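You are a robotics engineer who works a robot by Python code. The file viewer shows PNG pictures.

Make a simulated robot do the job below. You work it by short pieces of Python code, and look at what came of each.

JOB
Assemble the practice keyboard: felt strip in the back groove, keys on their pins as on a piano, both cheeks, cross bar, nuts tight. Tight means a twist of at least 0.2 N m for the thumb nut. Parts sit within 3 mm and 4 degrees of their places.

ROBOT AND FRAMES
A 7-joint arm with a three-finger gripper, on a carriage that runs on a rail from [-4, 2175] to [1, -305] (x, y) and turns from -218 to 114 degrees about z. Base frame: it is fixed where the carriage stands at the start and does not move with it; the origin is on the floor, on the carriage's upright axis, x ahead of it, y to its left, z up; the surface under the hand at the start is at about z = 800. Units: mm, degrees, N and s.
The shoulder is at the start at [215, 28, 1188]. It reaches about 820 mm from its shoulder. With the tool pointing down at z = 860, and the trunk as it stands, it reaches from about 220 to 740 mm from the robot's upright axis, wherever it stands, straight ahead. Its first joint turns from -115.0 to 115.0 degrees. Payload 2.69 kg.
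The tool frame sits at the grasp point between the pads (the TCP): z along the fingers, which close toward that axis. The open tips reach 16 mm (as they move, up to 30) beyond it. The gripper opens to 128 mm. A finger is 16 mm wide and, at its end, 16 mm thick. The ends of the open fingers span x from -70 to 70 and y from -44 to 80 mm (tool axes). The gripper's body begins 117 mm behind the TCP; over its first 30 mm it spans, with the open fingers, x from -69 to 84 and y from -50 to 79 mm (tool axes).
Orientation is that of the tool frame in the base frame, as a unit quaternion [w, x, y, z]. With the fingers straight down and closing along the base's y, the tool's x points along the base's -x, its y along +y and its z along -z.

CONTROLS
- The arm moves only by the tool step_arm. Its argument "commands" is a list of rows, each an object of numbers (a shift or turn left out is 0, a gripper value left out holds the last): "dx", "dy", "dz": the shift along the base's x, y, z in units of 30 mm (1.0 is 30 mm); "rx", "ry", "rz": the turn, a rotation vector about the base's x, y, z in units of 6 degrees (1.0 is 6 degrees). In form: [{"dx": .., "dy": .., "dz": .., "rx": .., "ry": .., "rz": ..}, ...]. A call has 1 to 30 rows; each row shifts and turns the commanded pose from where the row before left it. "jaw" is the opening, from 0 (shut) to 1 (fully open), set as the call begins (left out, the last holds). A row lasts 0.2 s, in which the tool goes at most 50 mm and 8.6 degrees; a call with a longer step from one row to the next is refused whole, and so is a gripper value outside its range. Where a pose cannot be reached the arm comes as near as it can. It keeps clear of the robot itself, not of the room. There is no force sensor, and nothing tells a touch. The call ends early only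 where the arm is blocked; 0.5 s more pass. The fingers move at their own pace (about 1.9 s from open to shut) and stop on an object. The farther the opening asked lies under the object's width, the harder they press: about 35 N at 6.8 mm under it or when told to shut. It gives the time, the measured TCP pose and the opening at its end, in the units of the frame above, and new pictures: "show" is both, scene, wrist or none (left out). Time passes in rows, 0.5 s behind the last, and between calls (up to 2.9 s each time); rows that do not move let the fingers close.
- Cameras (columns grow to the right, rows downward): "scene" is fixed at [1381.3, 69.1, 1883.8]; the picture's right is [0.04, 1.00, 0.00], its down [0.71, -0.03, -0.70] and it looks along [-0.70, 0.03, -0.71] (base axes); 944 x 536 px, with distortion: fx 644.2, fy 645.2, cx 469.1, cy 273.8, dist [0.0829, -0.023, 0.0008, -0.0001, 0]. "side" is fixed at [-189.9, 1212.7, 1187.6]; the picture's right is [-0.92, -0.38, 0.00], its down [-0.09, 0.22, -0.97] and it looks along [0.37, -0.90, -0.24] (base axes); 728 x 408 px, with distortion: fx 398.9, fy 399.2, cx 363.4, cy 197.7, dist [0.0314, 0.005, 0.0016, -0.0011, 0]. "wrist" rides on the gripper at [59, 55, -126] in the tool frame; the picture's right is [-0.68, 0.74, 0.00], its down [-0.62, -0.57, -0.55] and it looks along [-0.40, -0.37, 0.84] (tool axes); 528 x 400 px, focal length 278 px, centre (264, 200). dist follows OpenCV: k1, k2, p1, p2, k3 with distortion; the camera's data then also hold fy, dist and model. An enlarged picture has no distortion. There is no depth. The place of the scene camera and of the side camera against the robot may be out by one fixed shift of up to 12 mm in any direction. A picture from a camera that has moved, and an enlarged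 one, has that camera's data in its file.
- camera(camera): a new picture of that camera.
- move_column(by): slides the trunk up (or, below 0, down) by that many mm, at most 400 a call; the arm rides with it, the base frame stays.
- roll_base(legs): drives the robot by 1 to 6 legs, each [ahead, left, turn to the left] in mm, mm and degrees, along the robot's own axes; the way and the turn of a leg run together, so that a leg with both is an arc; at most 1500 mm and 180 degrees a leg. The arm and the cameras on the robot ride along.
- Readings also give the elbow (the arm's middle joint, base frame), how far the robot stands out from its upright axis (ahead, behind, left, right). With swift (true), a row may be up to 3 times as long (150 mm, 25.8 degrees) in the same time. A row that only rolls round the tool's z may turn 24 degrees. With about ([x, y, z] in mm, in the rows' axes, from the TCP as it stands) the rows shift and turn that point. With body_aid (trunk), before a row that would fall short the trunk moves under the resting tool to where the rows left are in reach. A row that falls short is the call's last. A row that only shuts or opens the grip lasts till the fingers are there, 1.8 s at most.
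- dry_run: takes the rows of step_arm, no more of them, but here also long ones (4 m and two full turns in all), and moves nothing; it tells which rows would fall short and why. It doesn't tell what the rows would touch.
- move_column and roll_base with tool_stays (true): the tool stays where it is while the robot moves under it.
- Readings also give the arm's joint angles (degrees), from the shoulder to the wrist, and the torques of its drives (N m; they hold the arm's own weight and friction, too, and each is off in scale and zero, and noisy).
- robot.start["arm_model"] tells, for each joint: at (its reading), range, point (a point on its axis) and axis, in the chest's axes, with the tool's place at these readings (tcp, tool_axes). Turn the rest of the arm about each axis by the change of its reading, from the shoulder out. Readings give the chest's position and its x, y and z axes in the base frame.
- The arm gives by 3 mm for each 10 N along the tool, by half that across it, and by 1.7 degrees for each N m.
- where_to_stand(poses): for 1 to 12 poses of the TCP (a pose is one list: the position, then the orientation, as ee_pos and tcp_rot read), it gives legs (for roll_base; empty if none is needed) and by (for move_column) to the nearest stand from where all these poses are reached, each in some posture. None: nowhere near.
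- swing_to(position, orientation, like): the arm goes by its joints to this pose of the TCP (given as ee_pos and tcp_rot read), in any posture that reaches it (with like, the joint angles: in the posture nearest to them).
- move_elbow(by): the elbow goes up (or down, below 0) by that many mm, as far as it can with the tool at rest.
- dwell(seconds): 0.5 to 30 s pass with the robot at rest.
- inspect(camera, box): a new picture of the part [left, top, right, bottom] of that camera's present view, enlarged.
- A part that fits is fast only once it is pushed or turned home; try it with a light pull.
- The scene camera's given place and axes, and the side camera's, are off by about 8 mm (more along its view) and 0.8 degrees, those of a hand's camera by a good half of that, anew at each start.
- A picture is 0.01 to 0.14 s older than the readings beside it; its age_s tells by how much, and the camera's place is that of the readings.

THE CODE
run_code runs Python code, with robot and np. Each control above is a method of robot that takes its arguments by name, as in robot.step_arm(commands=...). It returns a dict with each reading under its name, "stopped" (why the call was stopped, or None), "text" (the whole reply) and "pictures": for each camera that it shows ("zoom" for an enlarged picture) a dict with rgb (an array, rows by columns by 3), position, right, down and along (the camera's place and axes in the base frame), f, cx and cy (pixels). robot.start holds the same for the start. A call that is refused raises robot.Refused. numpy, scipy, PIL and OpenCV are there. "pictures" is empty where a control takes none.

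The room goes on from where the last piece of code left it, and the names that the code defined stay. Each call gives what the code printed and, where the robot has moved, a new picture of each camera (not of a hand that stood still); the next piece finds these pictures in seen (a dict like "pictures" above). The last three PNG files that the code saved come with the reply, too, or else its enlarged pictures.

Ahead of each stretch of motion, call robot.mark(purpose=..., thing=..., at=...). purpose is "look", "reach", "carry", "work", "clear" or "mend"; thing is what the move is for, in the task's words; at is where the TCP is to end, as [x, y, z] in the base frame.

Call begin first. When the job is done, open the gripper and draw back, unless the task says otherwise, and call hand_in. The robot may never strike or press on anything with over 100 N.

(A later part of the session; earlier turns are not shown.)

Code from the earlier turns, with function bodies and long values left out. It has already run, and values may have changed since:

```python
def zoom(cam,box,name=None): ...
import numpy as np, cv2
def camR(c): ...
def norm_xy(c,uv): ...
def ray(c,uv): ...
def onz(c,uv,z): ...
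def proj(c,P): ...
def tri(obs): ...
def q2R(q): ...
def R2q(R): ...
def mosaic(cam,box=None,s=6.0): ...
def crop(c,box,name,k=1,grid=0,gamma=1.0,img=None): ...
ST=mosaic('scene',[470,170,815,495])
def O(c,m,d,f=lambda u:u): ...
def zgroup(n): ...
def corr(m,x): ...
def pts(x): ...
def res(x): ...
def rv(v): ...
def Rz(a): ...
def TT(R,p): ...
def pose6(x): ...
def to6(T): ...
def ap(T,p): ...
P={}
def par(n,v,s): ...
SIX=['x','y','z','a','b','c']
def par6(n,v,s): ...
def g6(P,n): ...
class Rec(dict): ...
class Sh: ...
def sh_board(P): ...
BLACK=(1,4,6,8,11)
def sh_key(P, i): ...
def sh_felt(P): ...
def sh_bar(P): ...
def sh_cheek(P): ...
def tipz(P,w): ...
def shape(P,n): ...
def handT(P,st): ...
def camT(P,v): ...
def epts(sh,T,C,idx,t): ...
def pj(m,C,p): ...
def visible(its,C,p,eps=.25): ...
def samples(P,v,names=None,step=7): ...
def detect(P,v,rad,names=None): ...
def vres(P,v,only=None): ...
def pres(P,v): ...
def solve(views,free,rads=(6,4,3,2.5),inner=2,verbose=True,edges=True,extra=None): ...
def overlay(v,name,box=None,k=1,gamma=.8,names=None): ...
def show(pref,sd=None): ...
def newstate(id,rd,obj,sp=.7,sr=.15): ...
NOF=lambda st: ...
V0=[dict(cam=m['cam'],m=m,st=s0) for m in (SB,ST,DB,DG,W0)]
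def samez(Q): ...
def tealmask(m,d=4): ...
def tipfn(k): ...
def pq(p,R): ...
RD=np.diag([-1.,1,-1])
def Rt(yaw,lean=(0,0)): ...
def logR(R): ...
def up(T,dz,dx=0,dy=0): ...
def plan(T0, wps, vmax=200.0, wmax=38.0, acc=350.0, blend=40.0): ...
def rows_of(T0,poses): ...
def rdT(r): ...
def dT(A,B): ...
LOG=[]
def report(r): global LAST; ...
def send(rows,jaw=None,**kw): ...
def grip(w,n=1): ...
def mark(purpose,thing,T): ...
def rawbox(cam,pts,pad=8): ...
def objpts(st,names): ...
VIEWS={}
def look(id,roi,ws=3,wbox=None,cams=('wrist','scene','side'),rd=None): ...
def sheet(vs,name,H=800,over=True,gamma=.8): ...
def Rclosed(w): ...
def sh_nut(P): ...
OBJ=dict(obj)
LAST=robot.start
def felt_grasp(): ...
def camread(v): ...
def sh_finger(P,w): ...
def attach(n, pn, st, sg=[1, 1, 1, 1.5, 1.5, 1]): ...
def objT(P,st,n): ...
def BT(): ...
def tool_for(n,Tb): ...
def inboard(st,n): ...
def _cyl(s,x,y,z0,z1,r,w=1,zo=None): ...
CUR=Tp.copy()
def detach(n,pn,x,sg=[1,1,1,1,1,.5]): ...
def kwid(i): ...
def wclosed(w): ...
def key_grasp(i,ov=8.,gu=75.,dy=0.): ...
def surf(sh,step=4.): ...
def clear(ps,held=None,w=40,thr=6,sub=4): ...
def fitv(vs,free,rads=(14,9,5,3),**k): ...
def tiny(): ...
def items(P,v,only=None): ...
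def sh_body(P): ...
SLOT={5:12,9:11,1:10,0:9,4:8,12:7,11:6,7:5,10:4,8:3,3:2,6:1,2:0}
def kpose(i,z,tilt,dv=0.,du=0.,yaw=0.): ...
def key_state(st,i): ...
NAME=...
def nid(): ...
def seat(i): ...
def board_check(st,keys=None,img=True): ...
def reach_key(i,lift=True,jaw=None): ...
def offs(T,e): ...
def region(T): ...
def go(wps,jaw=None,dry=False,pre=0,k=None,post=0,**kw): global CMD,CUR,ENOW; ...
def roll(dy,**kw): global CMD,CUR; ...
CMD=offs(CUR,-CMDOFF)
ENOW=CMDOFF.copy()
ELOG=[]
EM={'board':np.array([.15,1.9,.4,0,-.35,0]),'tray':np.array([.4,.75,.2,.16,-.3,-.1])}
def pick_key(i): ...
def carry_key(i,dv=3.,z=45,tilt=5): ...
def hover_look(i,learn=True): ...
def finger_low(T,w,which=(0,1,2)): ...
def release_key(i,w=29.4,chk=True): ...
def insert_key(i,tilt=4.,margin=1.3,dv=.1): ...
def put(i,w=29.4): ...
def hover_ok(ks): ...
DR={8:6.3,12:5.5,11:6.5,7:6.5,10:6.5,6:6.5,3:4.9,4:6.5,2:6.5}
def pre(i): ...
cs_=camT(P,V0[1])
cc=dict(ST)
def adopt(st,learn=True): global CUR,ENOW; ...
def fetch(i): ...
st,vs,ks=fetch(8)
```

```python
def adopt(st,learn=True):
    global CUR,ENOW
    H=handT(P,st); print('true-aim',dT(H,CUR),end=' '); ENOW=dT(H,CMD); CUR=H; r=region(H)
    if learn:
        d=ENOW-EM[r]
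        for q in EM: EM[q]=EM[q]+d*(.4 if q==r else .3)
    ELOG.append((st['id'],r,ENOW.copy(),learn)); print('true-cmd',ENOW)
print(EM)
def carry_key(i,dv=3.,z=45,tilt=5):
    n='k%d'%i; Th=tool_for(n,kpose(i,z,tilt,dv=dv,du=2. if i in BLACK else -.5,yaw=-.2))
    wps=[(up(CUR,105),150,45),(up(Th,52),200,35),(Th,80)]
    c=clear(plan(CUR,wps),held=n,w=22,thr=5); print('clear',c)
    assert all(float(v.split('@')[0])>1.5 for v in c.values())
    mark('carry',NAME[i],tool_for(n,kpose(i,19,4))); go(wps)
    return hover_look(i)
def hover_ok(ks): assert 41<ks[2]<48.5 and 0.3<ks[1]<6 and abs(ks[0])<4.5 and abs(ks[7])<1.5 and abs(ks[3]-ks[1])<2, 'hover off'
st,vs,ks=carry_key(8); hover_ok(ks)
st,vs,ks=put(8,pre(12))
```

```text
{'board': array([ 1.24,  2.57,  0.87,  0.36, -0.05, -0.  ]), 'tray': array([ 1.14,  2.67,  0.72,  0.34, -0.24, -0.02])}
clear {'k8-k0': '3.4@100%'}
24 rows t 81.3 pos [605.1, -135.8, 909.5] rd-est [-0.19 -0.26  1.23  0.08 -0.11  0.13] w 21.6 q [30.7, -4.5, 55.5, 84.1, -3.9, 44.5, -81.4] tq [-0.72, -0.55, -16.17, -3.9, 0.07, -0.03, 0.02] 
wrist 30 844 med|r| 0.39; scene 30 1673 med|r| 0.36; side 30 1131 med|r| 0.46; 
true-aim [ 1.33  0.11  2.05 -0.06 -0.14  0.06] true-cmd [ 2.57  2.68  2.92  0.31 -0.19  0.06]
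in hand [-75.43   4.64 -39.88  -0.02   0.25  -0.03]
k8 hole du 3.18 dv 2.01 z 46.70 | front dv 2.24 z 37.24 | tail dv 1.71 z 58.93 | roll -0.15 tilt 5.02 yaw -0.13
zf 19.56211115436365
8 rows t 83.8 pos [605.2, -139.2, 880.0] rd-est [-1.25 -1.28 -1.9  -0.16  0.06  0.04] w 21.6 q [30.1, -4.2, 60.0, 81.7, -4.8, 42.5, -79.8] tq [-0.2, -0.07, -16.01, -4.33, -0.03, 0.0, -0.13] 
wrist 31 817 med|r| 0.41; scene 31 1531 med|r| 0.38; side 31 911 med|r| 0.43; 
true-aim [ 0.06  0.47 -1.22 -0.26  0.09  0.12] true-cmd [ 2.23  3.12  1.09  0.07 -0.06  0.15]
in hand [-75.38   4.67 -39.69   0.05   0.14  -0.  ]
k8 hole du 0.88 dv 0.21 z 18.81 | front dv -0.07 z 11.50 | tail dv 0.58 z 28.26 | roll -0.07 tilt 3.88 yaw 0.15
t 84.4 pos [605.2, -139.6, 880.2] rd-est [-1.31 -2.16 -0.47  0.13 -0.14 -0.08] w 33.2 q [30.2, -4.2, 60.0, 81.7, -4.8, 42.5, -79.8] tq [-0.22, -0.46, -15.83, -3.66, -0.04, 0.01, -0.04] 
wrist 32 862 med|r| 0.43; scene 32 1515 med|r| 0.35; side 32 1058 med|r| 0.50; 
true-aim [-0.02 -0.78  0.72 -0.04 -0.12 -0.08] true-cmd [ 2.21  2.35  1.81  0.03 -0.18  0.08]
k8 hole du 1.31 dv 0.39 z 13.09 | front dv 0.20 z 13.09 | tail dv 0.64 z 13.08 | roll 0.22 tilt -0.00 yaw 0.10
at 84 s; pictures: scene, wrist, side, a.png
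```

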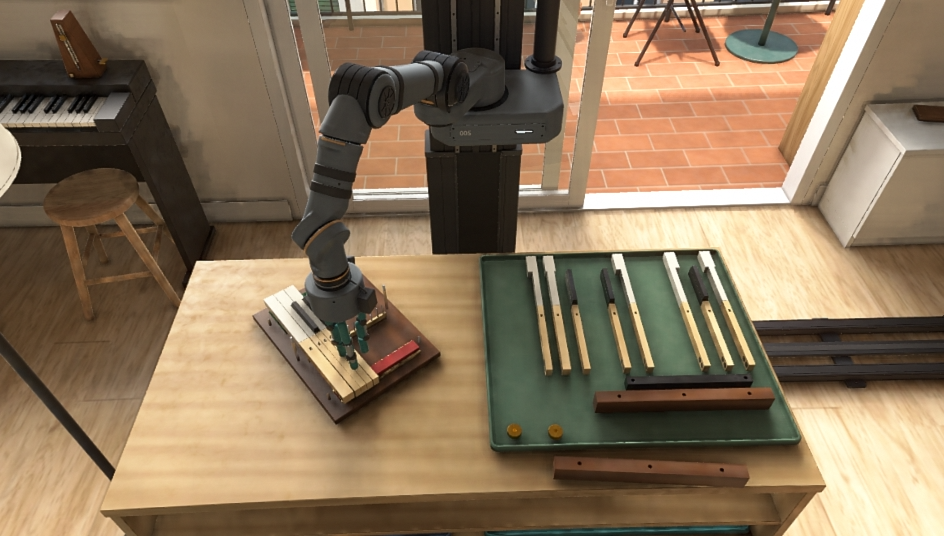

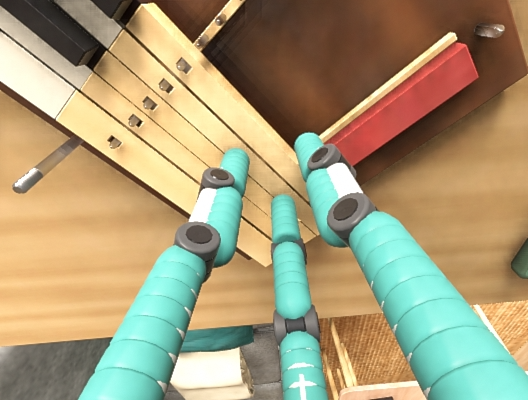

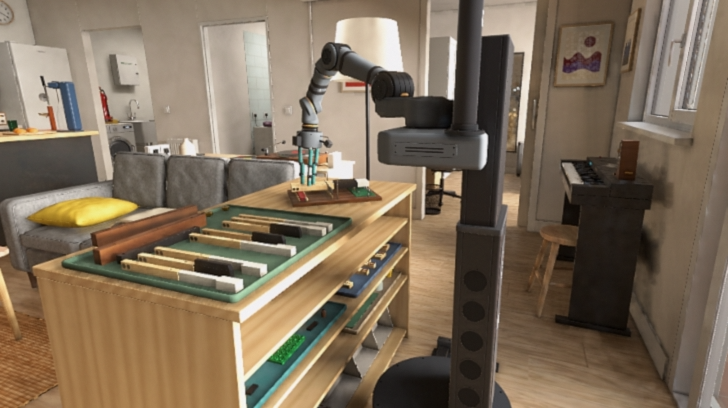

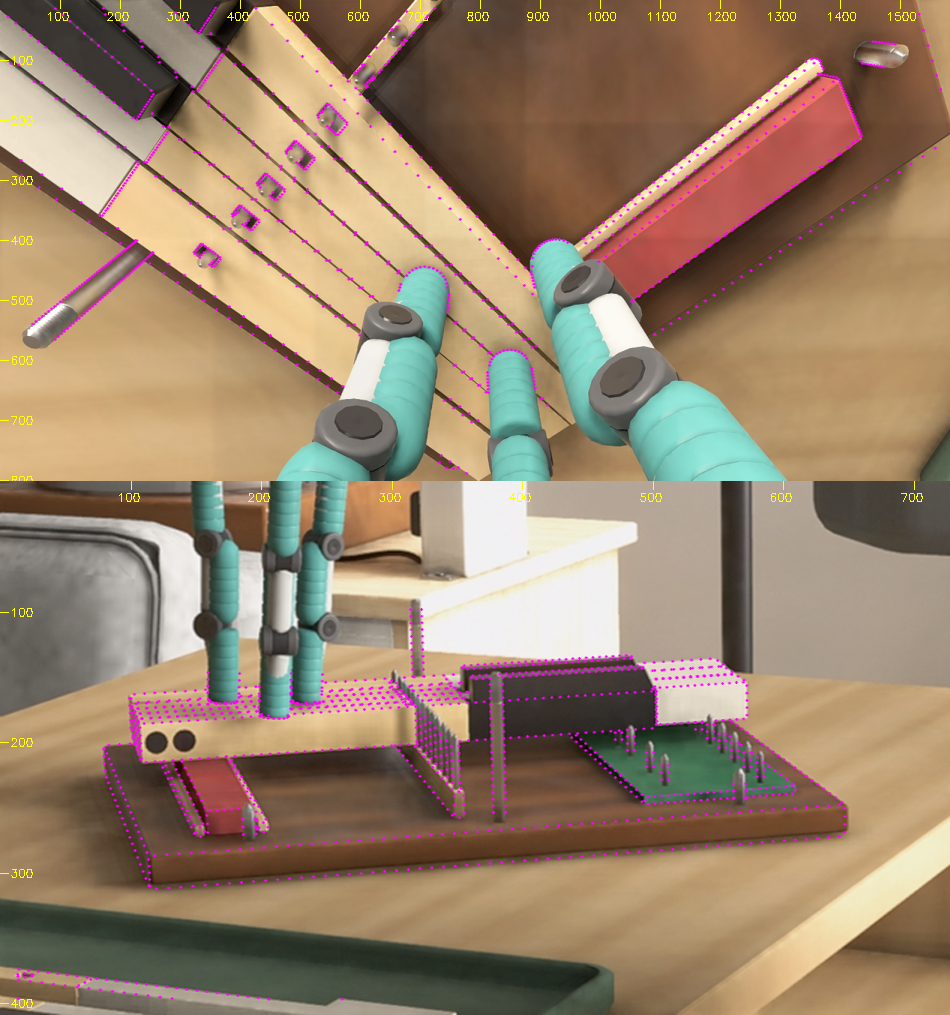

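```python
mark('clear',NAME[8],up(CUR,26))
go([(up(CUR,26),100)])
mark('reach',NAME[12],key_grasp(12))
roll(115)
def fetch(i,lift=True):
    st,vs=reach_key(i,lift=lift,jaw=pre(i) if abs(LAST['grip_width']-pre(i))>3.2 else None); d=dT(key_grasp(i),CUR); assert np.abs(d[:2]).max()<6 and abs(d[5])<1
    st,vs=pick_key(i); h=g6(P,'k%d_h'%i); assert abs(LAST['grip_width']-wclosed(kwid(i)))<2 and -42.8<h[2]<-38
    return carry_key(i)
st,vs,ks=fetch(12,lift=False)
```

```text
3 rows t 85.5 pos [605.4, -138.8, 906.9] rd-est [-1.09 -0.58 -0.5   0.17 -0.01  0.  ] w 33.2 q [30.3, -4.3, 56.1, 82.8, -6.1, 45.8, -80.3] tq [-0.75, -0.4, -16.21, -4.29, -0.08, 0.07, -0.12] 
t 87.1 pos [604.9, -19.5, 907.2] rd-est [-1.59  3.72 -0.2   0.24  0.13  0.01] w 33.2 q [30.2, -4.3, 56.1, 82.8, -6.1, 45.9, -80.3] tq [-0.75, -0.11, -15.82, -3.68, -0.11, -0.15, -0.05] 
[0.7, 234.6, -0.1] [0.3, 237.3, 1207.4]
clear {}
22 rows t 91.9 pos [569.7, 642.3, 866.9] rd-est [ 0.03  4.8   2.11 -0.11  0.23  0.19] w 33.2 q [-32.4, -7.8, 74.1, 51.4, -17.4, 64.1, 22.6] tq [-0.27, -0.69, -17.55, -4.51, 0.03, -0.08, 0.01] 
wrist 33 477 med|r| 0.27; 
true-aim [ 1.35  4.48  1.67 -0.25  0.22  0.14] true-cmd [ 3.02  7.1   3.04 -0.02 -0.08  0.15]
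to grasp [ -1.35  -4.48 -16.67   0.25  -0.22  -0.14]
3 rows t 93.0 pos [568.4, 637.5, 849.5] rd-est [-1.27 -0.   -0.29 -0.11  0.11  0.19] w 33.2 q [-32.0, -8.0, 75.6, 52.5, -16.4, 60.9, 23.5] tq [-0.6, -0.88, -17.26, -4.54, 0.05, -0.14, -0.03] 
t 93.9 pos [568.0, 637.4, 849.7] rd-est [-1.67 -0.1  -0.09  0.11 -0.11  0.08] w 21.6 q [-31.8, -8.3, 75.0, 54.0, -15.9, 59.5, 24.1] tq [-0.56, -0.62, -17.45, -5.11, -0.01, -0.01, -0.06] 
wrist 34 383 med|r| 0.29; scene 34 854 med|r| 0.24; 
true-aim [-0.9   0.2   0.4   0.03 -0.23  0.16] true-cmd [ 1.72  5.96  2.94  0.09 -0.38  0.27]
key moved [-0.1  -0.03  0.13 -0.04 -0.03  0.11] in hand [-74.35   4.7  -40.87  -0.06   0.21  -0.06]
clear {'k12-k0': '4.6@100%', 'k12-k8': '3.3@100%'}
28 rows t 100.0 pos [592.3, -126.1, 909.2] rd-est [-1.87  1.11 -0.22  0.35 -0.02 -0.03] w 2.4 q [38.3, -2.0, 64.5, 62.6, -9.7, 60.7, -94.0] tq [-0.45, -0.48, -16.82, -4.49, 0.12, -0.03, -0.11] 
wrist 35 900 med|r| 0.50; scene 35 1756 med|r| 0.36; side 35 1064 med|r| 0.61; 
true-aim [-1.24  2.17 -0.51  0.19 -0.07 -0.08] true-cmd [ 0.97  6.48  2.    0.32 -0.19  0.07]
in hand [-73.58   4.46 -40.9    1.14  -1.46   0.83]
k12 hole du 0.78 dv 5.42 z 44.33 | front dv 3.86 z 25.87 | tail dv 6.83 z 60.98 | roll 1.23 tilt 6.84 yaw 0.66
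at 100 s; pictures: scene, wrist, side, a.png
```

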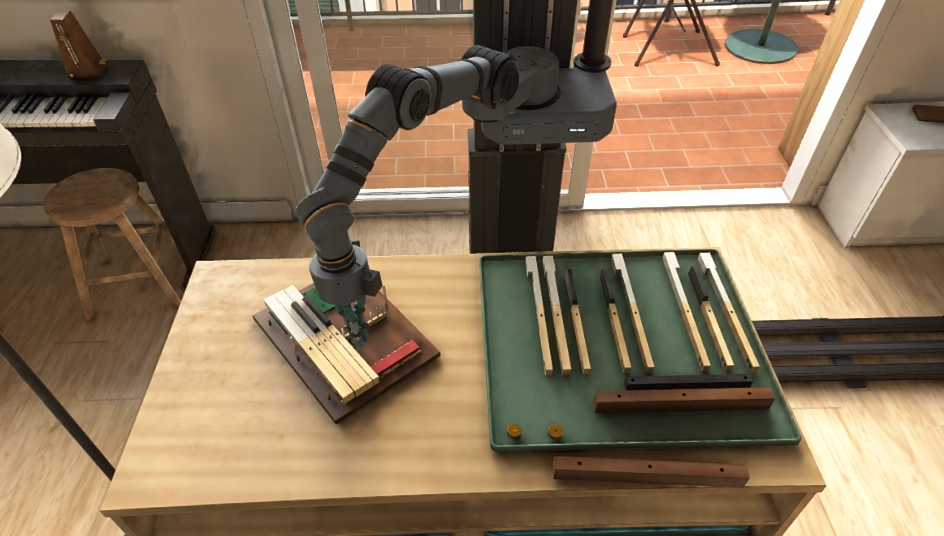

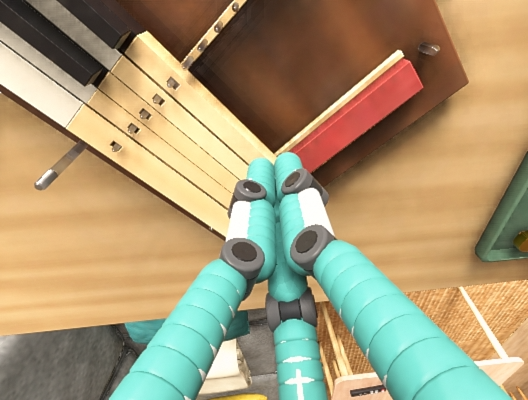

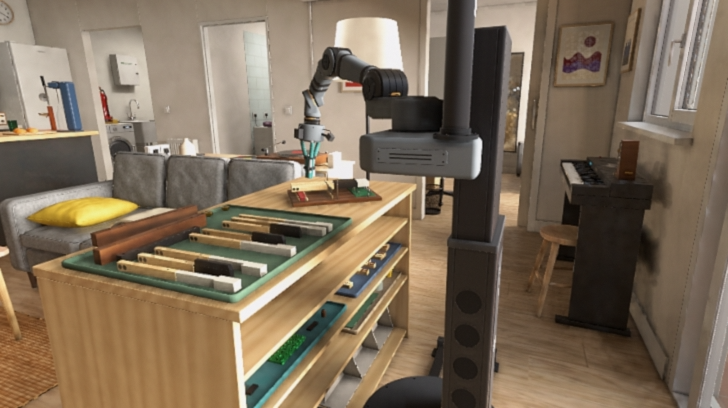

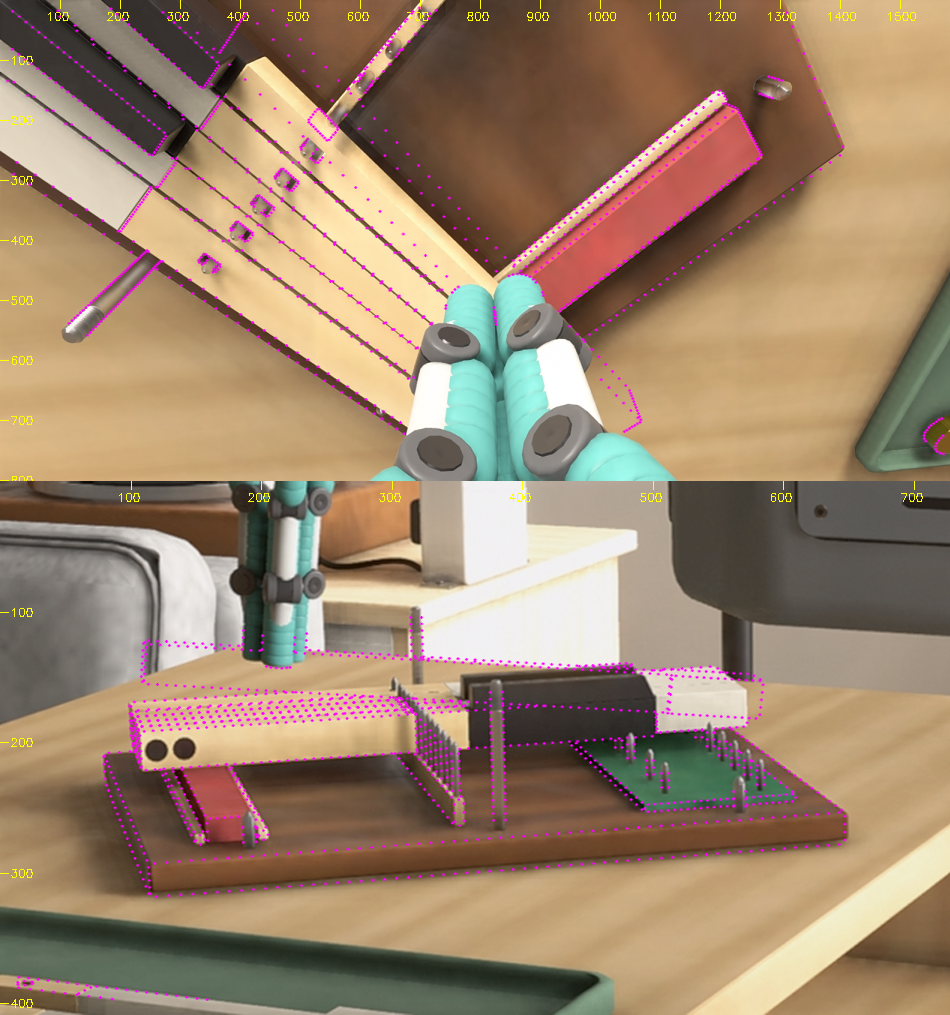

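```python
par6('k12_2',g6(P,'k12_0')+[0,3,0,0,0,1],[15,15,.5,1,.3,6]); OBJ['k12']=('world','k12_2'); st['obj']['k12']=OBJ['k12']
v1=dict(cam='scene',m=mosaic('scene',[640,240,797,385]),st=st); v2=dict(cam='side',m=mosaic('side',[100,235,260,305]),st=st)
crop(v1['m'],[0,0,9999,9999],'a.png',grid=100); crop(v2['m'],[0,0,9999,9999],'b.png',k=1.3,grid=100)
v34=VIEWS['34']; overlay(v34[0],'c.png',[400,100,1200,800],k=1.3)
print([ (l[1]['time_s'],l[1]['grip_width']) for l in LOG[-6:]])
```

```text
[(85.5, 33.2), (87.1, 33.2), (91.9, 33.2), (93.0, 33.2), (93.9, 21.6), (100.0, 2.4)]
at 100 s; pictures: a.png, b.png, c.png
```

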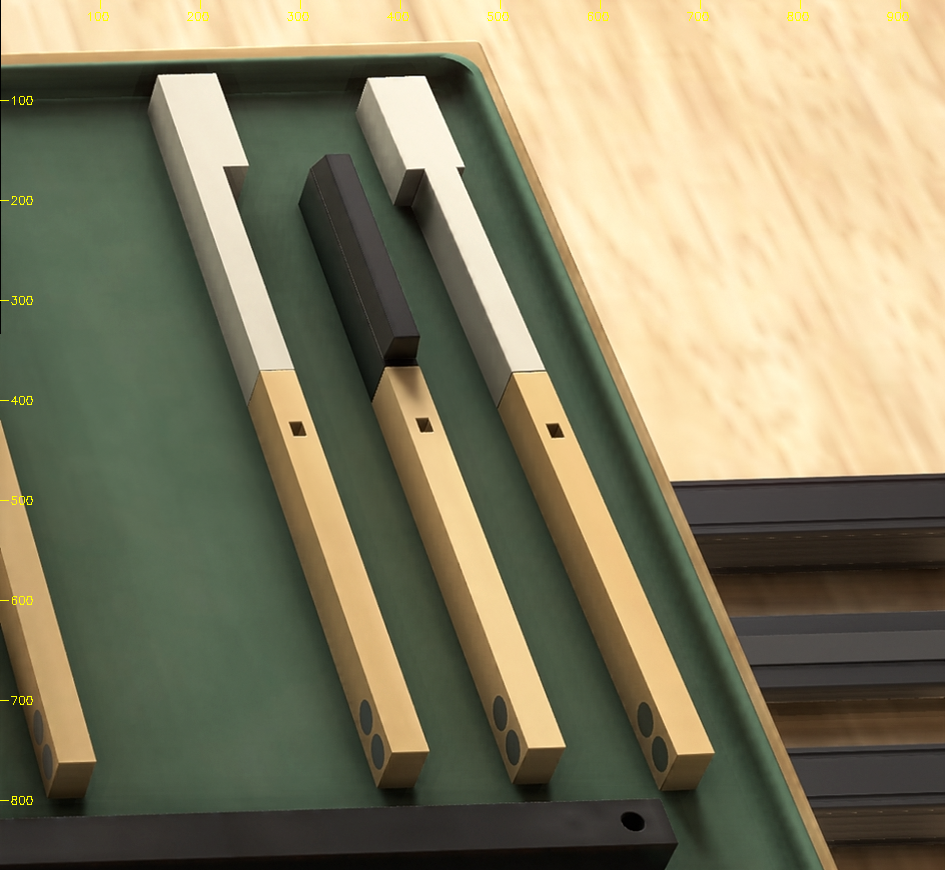

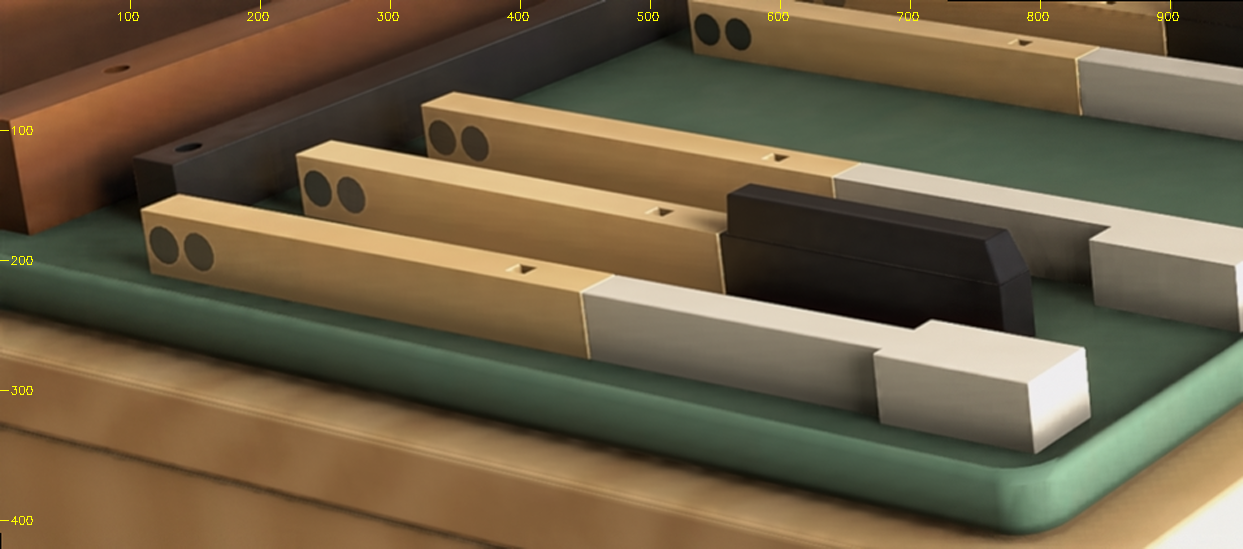

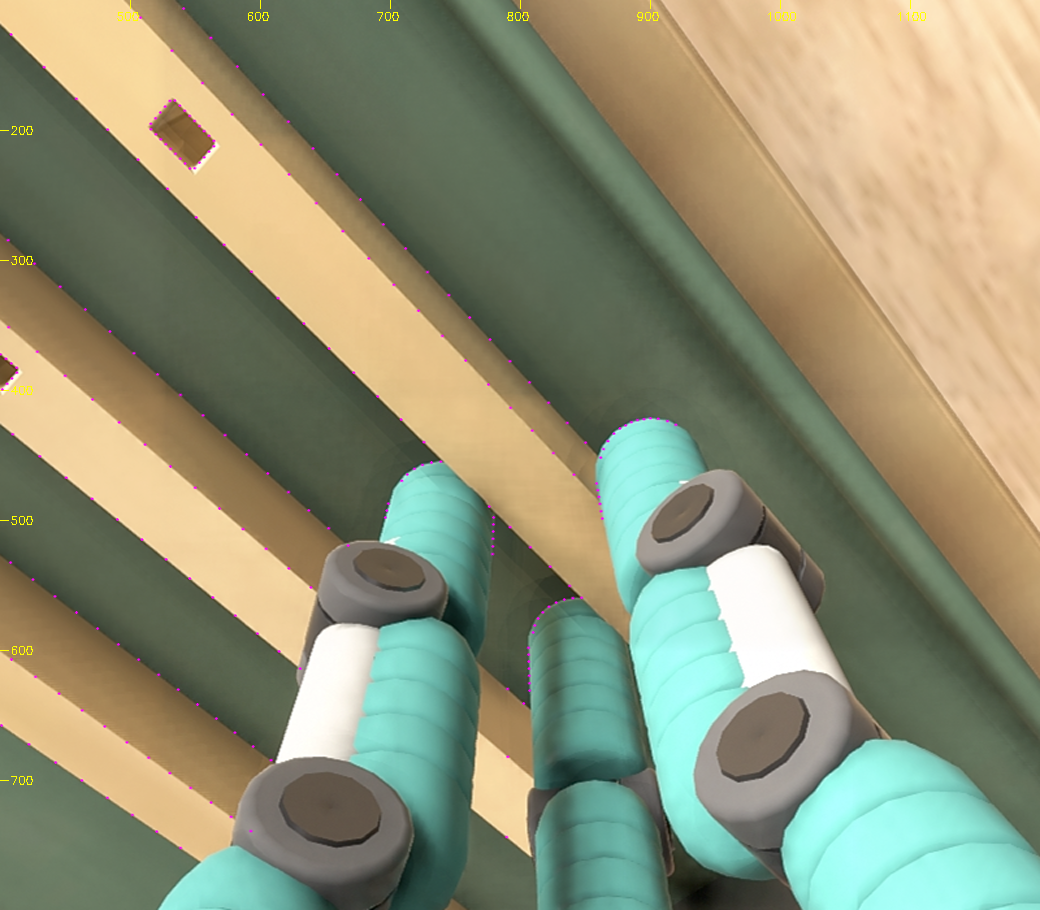

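```python
Cc=camT(P,v1); cc=dict(v1['m']); cc['position']=Cc[:3,3]; cc['right'],cc['down'],cc['along']=Cc[:3,:3].T
h,t_=onz(cc,[(555,430),(695.5,754.5)],828.8); par6('k12_2',[h[0],h[1],808.9,0,0,np.degrees(np.arctan2(t_[1]-h[1],t_[0]-h[0]))],[3,3,.1,.1,.02,2])
v1['use']=v2['use']=['k12','k11','k10']
sd=solve([v1,v2],['k12_2'],rads=(6,4,3)); show(['k12_0','k12_2'],sd)
for k in SIX: P['k12_0.'+k]=P['k12_2.'+k]
OBJ['k12']=('world','k12_0')
def key_grasp(i,ov=11.5,gu=55.,dy=0.):
    K=pose6(g6(P,OBJ['k%d'%i][1])); w=kwid(i); R=Rclosed(w); off=R-8-w/2
    return K@TT(RD,[gu,-off+dy,P['kH']-ov+tipz(P,2*(R-8))])
for q in EM: EM[q][1]=6.3
G=key_grasp(12); mark('mend',NAME[12],G)
wps=[(up(G,62),200,30),(up(G,18),80)]; print(clear(plan(CUR,wps),w=33))
go(wps,jaw=pre(12))
st,vs=look(nid(),['F'],cams=('wrist',),wbox=[0,0,528,267]); fitv(vs,[]); adopt(st); print('to grasp',dT(key_grasp(12),CUR))
def pick_key(i,purpose='reach'):
    n='k%d'%i; G=key_grasp(i); mark(purpose,NAME[i],G)
    go([(up(G,13),40,3),(G,40)]); grip(0)
    st,vs=look(nid(),['F',n],cams=('wrist','scene'),wbox=[0,0,528,267])
    par6(n+'_1',g6(P,n+'_0'),[2,2,.5,2,.3,2]); st['obj'][n]=('world',n+'_1')
    sd=fitv(vs,[n+'_1']); adopt(st); attach(n,n+'_h',st); print('key moved',g6(P,n+'_1')-g6(P,n+'_0'),'in hand',g6(P,n+'_h'))
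    return st,vs
st,vs=pick_key(12,'mend')
mark('carry',NAME[12],tool_for('k12',kpose(12,23,5)))
go([(up(CUR,15),60)])
st,vs=look(nid(),['F','k12'],wbox=[0,0,528,267]); sd=fitv(vs,['k12_h']); adopt(st); show(['k12_h'],sd)
overlay(vs[2],'a.png',k=1.3)
```

```text
scene 35 776 med|r| 0.12; side 35 669 med|r| 0.23; 
k12_0 [494.66 642.18 808.89  -0.    -0.     0.03] 
k12_2 [499.06 645.49 808.88  -0.03  -0.     1.14] [0.06 0.06 0.04 0.09 0.01 0.02]
{}
25 rows t 105.4 pos [553.3, 640.7, 864.2] rd-est [-0.84 -1.17 -0.08  0.03  0.12  0.24] w 32.8 q [-32.5, -8.7, 70.5, 60.4, -15.3, 57.4, 24.7] tq [-0.32, -0.88, -16.94, -4.49, 0.01, -0.12, -0.04] 
wrist 36 465 med|r| 0.24; 
true-aim [-0.22 -1.62  0.35 -0.18  0.04  0.27] true-cmd [ 1.42  4.68  2.59 -0.01 -0.26  0.4 ]
to grasp [  0.22   1.62 -18.35   0.18  -0.04  -0.27]
3 rows t 106.3 pos [553.8, 643.6, 848.2] rd-est [-0.34  1.73  1.92  0.14  0.01 -0.22] w 32.8 q [-33.0, -8.2, 74.0, 57.1, -15.2, 57.2, 25.1] tq [-0.55, -1.08, -15.35, -3.4, 0.12, 0.07, -0.03] 
t 107.2 pos [554.3, 643.6, 845.8] rd-est [ 0.16  1.73 -0.48  0.14  0.01 -0.22] w 21.8 q [-32.9, -8.3, 73.9, 57.6, -15.0, 56.6, 25.3] tq [-0.92, -0.15, -16.93, -4.52, -0.08, 0.04, -0.06] 
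wrist 37 363 med|r| 0.27; scene 37 835 med|r| 0.15; 
true-aim [ 1.47  1.14 -0.03  0.06 -0.08 -0.23] true-cmd [ 2.96  6.3   2.46  0.11 -0.35  0.09]
key moved [ 0.67  1.28  0.05 -0.09 -0.02 -0.24] in hand [-55.87   4.62 -37.24  -0.15   0.07  -0.01]
3 rows t 108.2 pos [555.0, 643.4, 860.9] rd-est [-0.61  0.39 -0.35  0.08 -0.03  0.  ] w 21.8 q [-32.8, -8.5, 71.6, 58.9, -15.4, 57.7, 25.1] tq [-0.78, -0.59, -17.46, -4.48, -0.1, 0.05, -0.07] 
wrist 38 404 med|r| 0.28; scene 38 781 med|r| 0.14; side 38 766 med|r| 0.23; 
true-aim [ 0.31  0.09 -0.39 -0.1  -0.07 -0.01] true-cmd [ 2.84  6.2   2.04  0.   -0.4   0.13]
k12_h [-55.86   4.64 -36.99  -0.32   0.07  -0.04] [0.06 0.09 0.14 0.22 0.09 0.05]
at 108 s; pictures: scene, wrist, side, a.png
```

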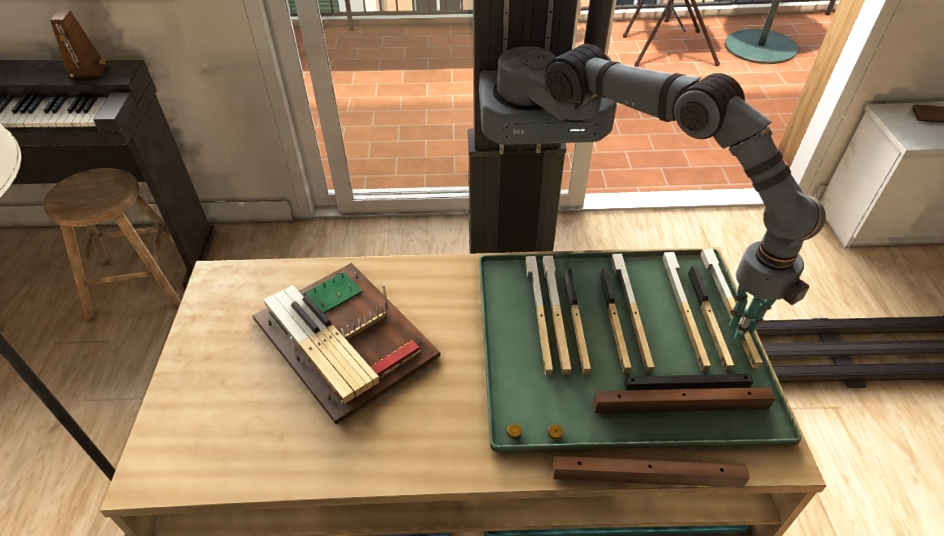

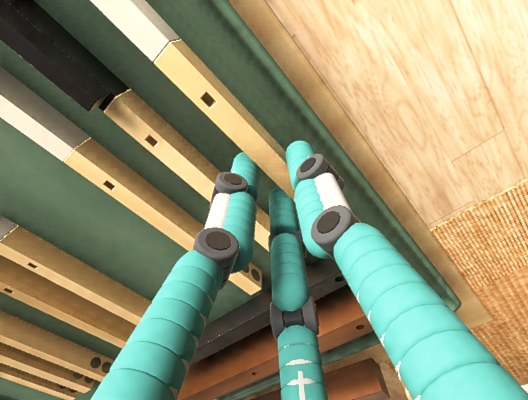

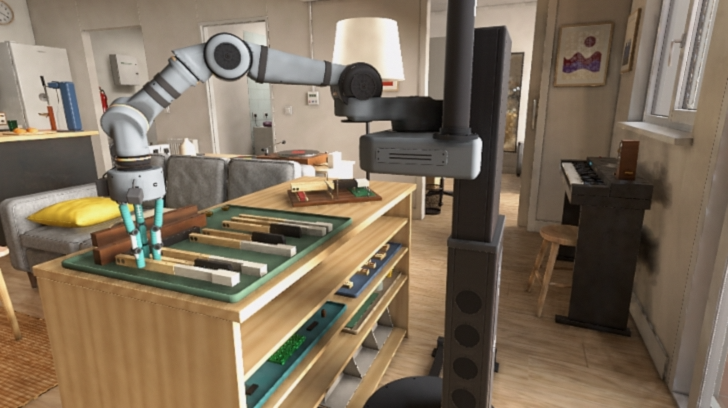

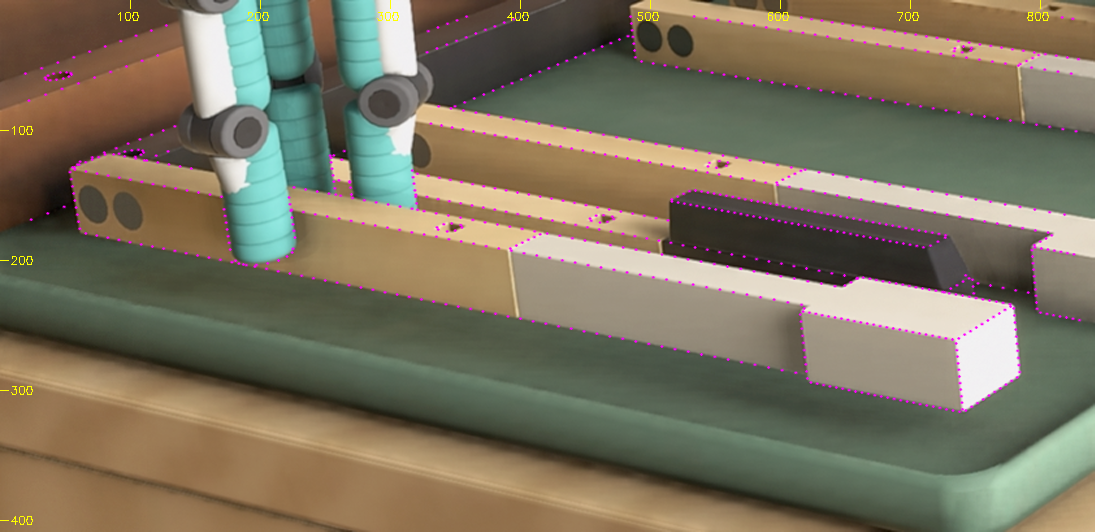

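```python
def carry_key(i,dv=3.,z=45,tilt=5,lift=105):
    n='k%d'%i; Th=tool_for(n,kpose(i,z,tilt,dv=dv,du=2. if i in BLACK else -.5,yaw=-.2))
    wps=[(up(CUR,lift),130,45),(up(Th,52),190,35),(Th,80)]
    c=clear(plan(CUR,wps,acc=300),held=n,w=22,thr=5); print('clear',c)
    assert all(float(v.split('@')[0])>1.2 for v in c.values())
    w0=LAST['grip_width']; mark('carry',NAME[i],tool_for(n,kpose(i,23,5))); go(wps,acc=300)
    assert abs(LAST['grip_width']-w0)<1.5,'lost'
    return hover_look(i)
def insert_key(i,tilt=4.8,margin=1.3,dv=.1):
    n='k%d'%i; w=LAST['grip_width']; d1,d2=(1.0,.8) if i in BLACK else (-.3,.3)
    zf=19+33+margin-finger_low(tool_for(n,kpose(i,19,tilt)),w); print('zf',zf)
    wps=[(tool_for(n,kpose(i,42,5,dv=dv,du=d1,yaw=-.05)),20,1.5),(tool_for(n,kpose(i,35,4.9,dv=dv,du=(d1+d2)/2,yaw=-.05)),18,3),(tool_for(n,kpose(i,zf,tilt,dv=dv,du=d2)),22)]
    mark('carry',NAME[i],wps[-1][0]); go(wps)
    return hover_look(i,learn=False)
def put(i,w=29.4):
    st,vs,ks=insert_key(i)
    assert ks[2]<26.5 and ks[4]<17 and abs(ks[1])<1.8 and abs(ks[3])<1.8, 'not home'
    st,vs,ks=release_key(i,w)
    assert abs(ks[2]-13)<.8 and abs(ks[4]-13)<1 and abs(ks[6]-13)<1, 'not seated'
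    return st,vs,ks
st,vs,ks=carry_key(12,lift=90); hover_ok(ks)
st,vs,ks=put(12,pre(11))
```

```text
clear {'k12-k0': '4.6@100%', 'k12-k8': '3.3@100%'}
30 rows t 114.5 pos [579.2, -139.0, 901.8] rd-est [-0.82 -0.72 -1.94  0.31 -0.14 -0.14] w 21.8 q [39.6, -1.6, 65.0, 63.2, -9.2, 59.6, -95.7] tq [-1.21, -0.35, -17.45, -4.49, 0.18, -0.03, -0.01] 
wrist 39 928 med|r| 0.53; scene 39 1874 med|r| 0.38; side 39 1118 med|r| 0.38; 
true-aim [ 0.05 -0.9  -0.34 -0.01 -0.27 -0.07] true-cmd [ 2.33  5.2   1.99  0.12 -0.45  0.06]
in hand [-55.71   4.72 -37.42   0.19  -0.05  -0.12]
k12 hole du -0.66 dv 2.29 z 44.05 | front dv 3.20 z 29.65 | tail dv 1.47 z 57.02 | roll 0.35 tilt 5.33 yaw -0.32
zf 23.15762673400339
6 rows t 116.0 pos [581.9, -139.1, 882.8] rd-est [-0.27  0.55  0.74  0.06  0.24  0.08] w 21.8 q [39.2, -1.5, 67.7, 62.1, -9.3, 57.3, -94.6] tq [-0.36, -0.25, -16.41, -4.1, 0.18, 0.5, -0.01] 
wrist 40 902 med|r| 0.45; scene 40 1755 med|r| 0.40; side 40 936 med|r| 0.36; 
true-aim [-0.67  0.2   1.3  -0.12  0.06 -0.  ] true-cmd [ 1.65  5.67  3.38  0.   -0.32  0.08]
in hand [-55.75   4.65 -37.3   -0.02   0.    -0.09]
k12 hole du -0.24 dv 0.56 z 24.67 | front dv 0.49 z 12.15 | tail dv 0.62 z 35.96 | roll -0.27 tilt 4.63 yaw 0.02
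t 116.8 pos [581.7, -138.9, 882.4] rd-est [ 0.2   0.54 -0.96  0.18  0.18  0.08] w 35.2 q [39.2, -1.5, 67.8, 62.1, -9.3, 57.3, -94.6] tq [-0.9, -0.24, -17.11, -4.42, 0.02, 0.04, -0.01] 
wrist 41 958 med|r| 0.43; scene 41 1723 med|r| 0.38; side 41 1159 med|r| 0.45; 
true-aim [-0.37  0.09 -0.72  0.07 -0.03  0.01] true-cmd [ 1.28  5.76  2.67  0.07 -0.35  0.1 ]
k12 hole du -0.17 dv 0.52 z 13.05 | front dv 0.69 z 13.23 | tail dv 0.37 z 12.90 | roll -0.04 tilt -0.06 yaw -0.06
at 117 s; pictures: scene, wrist, side, a.png
```

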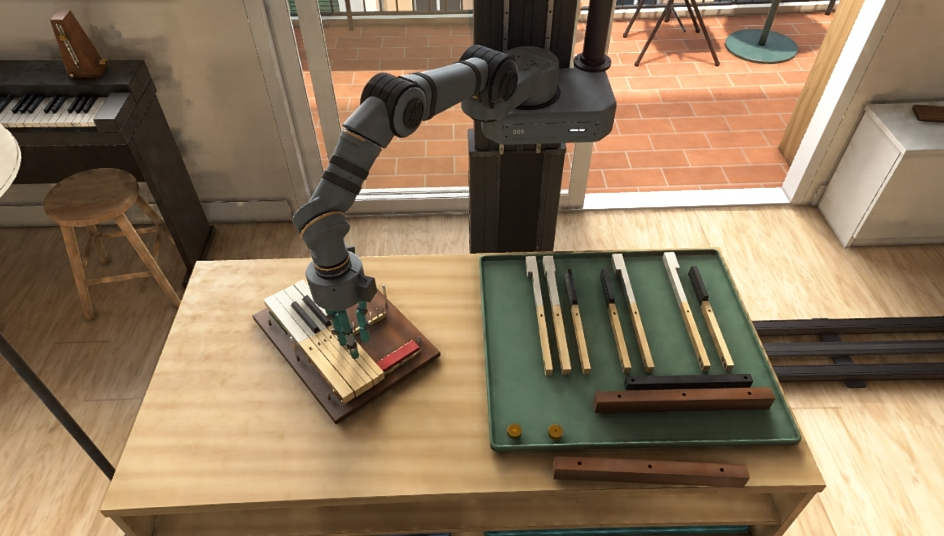

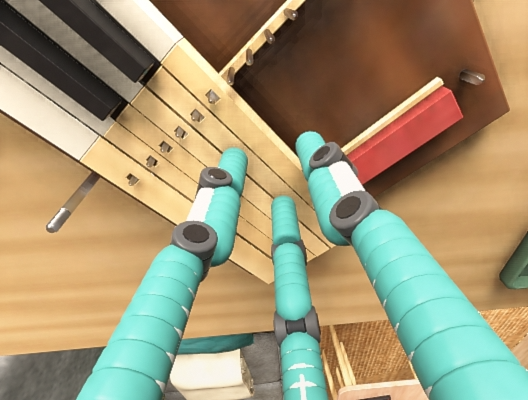

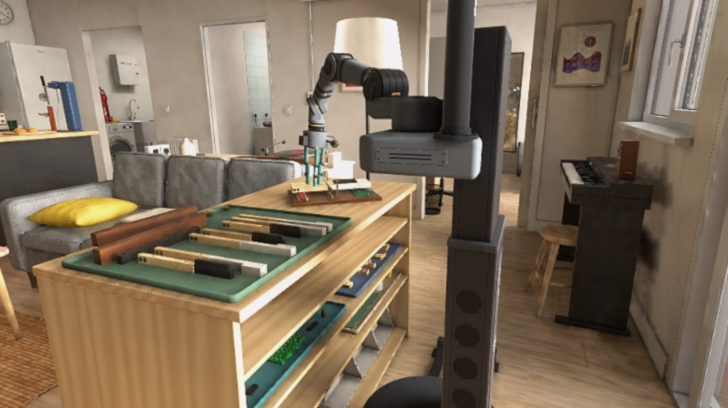

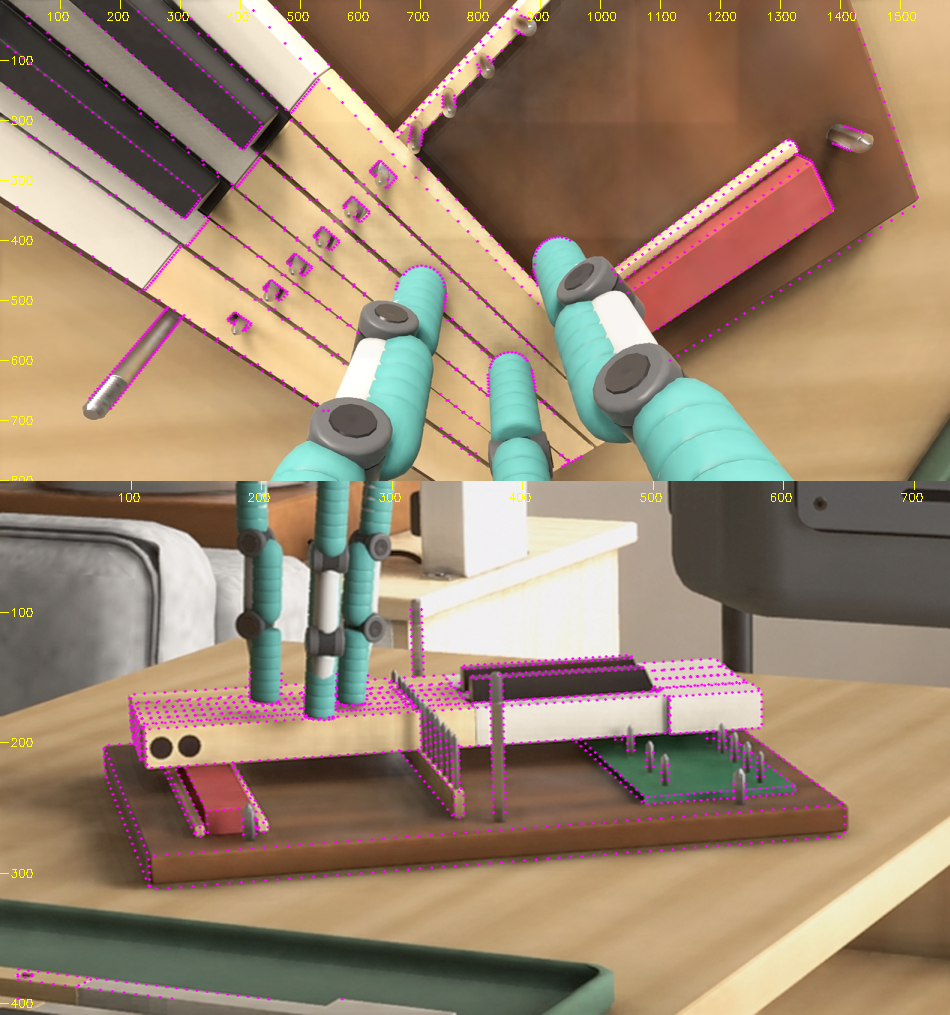

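```python
def key_grasp(i,dy=0.):
    ov,gu=(11.2,66.) if i in BLACK else (11.5,56.)
    K=pose6(g6(P,OBJ['k%d'%i][1])); w=kwid(i); R=Rclosed(w); off=R-8-w/2
    return K@TT(RD,[gu,-off+dy,P['kH']-ov+tipz(P,2*(R-8))])
def reach_key(i,lift=True,jaw=None):
    G=key_grasp(i); wps=([(up(CUR,32),120,25)] if lift else [])+[(up(G,53),200,30),(up(G,18),80)]
    print('clear',clear(plan(CUR,wps),w=pre(i),thr=4))
    mark('reach',NAME[i],G); go(wps,jaw=jaw)
    st,vs=look(nid(),['F'],cams=('wrist',),wbox=[0,0,528,267]); fitv(vs,[]); adopt(st); print('to grasp',dT(key_grasp(i),CUR)); return st,vs
def fetch(i,lift=True):
    st,vs=reach_key(i,lift=lift,jaw=pre(i) if abs(LAST['grip_width']-pre(i))>3.2 else None); d=dT(key_grasp(i),CUR); assert np.abs(d[:2]).max()<6 and abs(d[5])<1
    st,vs=pick_key(i); h=g6(P,'k%d_h'%i); assert abs(LAST['grip_width']-wclosed(kwid(i)))<2 and -39.5<h[2]<-34.5
    return carry_key(i)
st,vs,ks=fetch(11); hover_ok(ks)
st,vs,ks=put(11,pre(7))
```

```text
clear {'F-k0': '2.6@1%', 'F-k8': '2.4@1%'}
25 rows t 122.3 pos [561.4, 596.9, 863.2] rd-est [ 0.69  1.07 -1.4   0.23  0.11 -0.04] w 35.2 q [-28.6, -9.0, 66.3, 71.2, -12.6, 49.4, 24.4] tq [-0.6, -0.53, -16.57, -4.18, 0.01, -0.12, -0.05] 
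wrist 42 418 med|r| 0.23; 
true-aim [ 1.45  0.42 -0.56  0.13  0.09  0.02] true-cmd [ 3.56  6.18  1.74  0.18 -0.35  0.15]
to grasp [ -1.45  -0.42 -17.44  -0.13  -0.09  -0.02]
3 rows t 123.1 pos [559.3, 596.9, 846.2] rd-est [-1.41  1.07 -0.4   0.34  0.11 -0.15] w 35.2 q [-28.7, -8.9, 68.7, 70.5, -11.9, 47.3, 25.0] tq [-0.68, -0.12, -16.39, -4.49, -0.08, -0.11, -0.06] 
t 124.1 pos [559.5, 597.0, 846.2] rd-est [-1.21  1.17 -0.4   0.34  0.11 -0.15] w 21.8 q [-28.7, -8.9, 68.7, 70.5, -11.9, 47.3, 25.0] tq [-0.66, -0.34, -16.56, -3.68, -0.05, -0.07, -0.07] 
wrist 43 360 med|r| 0.27; scene 43 634 med|r| 0.13; 
true-aim [ 0.26  0.46 -0.06  0.18  0.03  0.01] true-cmd [ 3.39  6.52  1.86  0.32 -0.35  0.15]
key moved [ 0.36  0.58  0.02  0.13  0.08 -0.02] in hand [-65.88   4.74 -37.68  -0.05   0.04  -0.03]
clear {'k11-k12': '3.9@100%'}
29 rows t 130.2 pos [581.5, -118.7, 905.2] rd-est [-0.09  1.31 -0.1  -0.11  0.15 -0.13] w 21.8 q [37.9, -1.7, 62.0, 69.4, -8.3, 55.4, -92.5] tq [-0.99, -0.33, -17.06, -4.47, 0.14, -0.07, -0.01] 
wrist 44 997 med|r| 0.41; scene 44 1971 med|r| 0.38; side 44 1237 med|r| 0.47; 
true-aim [ 0.17  1.06  1.26 -0.14  0.02 -0.23] true-cmd [ 2.71  7.11  3.4   0.06 -0.25 -0.12]
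in hand [-65.87   4.71 -38.03   0.26   0.02  -0.04]
k11 hole du 2.77 dv 3.88 z 46.01 | front dv 4.69 z 36.75 | tail dv 2.82 z 57.99 | roll 0.20 tilt 4.92 yaw -0.43
zf 21.641060247979517
7 rows t 132.0 pos [581.6, -123.8, 881.7] rd-est [-0.65 -1.22 -0.37  0.4   0.08  0.06] w 21.8 q [38.2, -1.5, 65.6, 67.5, -7.4, 53.3, -93.1] tq [-0.13, 0.02, -16.8, -3.93, -0.24, -0.03, -0.04] 
wrist 45 929 med|r| 0.41; scene 45 1838 med|r| 0.37; side 45 980 med|r| 0.40; 
true-aim [-0.91 -0.41  0.51  0.12 -0.06  0.1 ] true-cmd [ 1.75  6.38  3.54  0.23 -0.31  0.06]
in hand [-65.81   4.72 -37.88   0.16  -0.04  -0.01]
k11 hole du -0.04 dv 0.27 z 22.18 | front dv 0.04 z 12.81 | tail dv 0.57 z 34.31 | roll -0.04 tilt 4.98 yaw 0.12
t 132.8 pos [581.5, -124.0, 881.6] rd-est [ 0.16 -1.   -0.98  0.27  0.13 -0.05] w 35.3 q [38.2, -1.5, 65.7, 67.5, -7.4, 53.3, -93.1] tq [-0.93, -0.57, -16.93, -4.34, 0.01, 0.04, -0.03] 
wrist 46 994 med|r| 0.38; scene 46 1813 med|r| 0.39; side 46 1194 med|r| 0.47; 
true-aim [-0.29 -0.12 -0.44  0.05  0.   -0.04] true-cmd [ 1.46  6.25  3.09  0.28 -0.31  0.02]
k11 hole du 0.45 dv 0.28 z 12.88 | front dv -0.42 z 13.00 | tail dv 1.19 z 12.73 | roll 0.15 tilt -0.06 yaw 0.37
at 133 s; pictures: scene, wrist, side, a.png
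```

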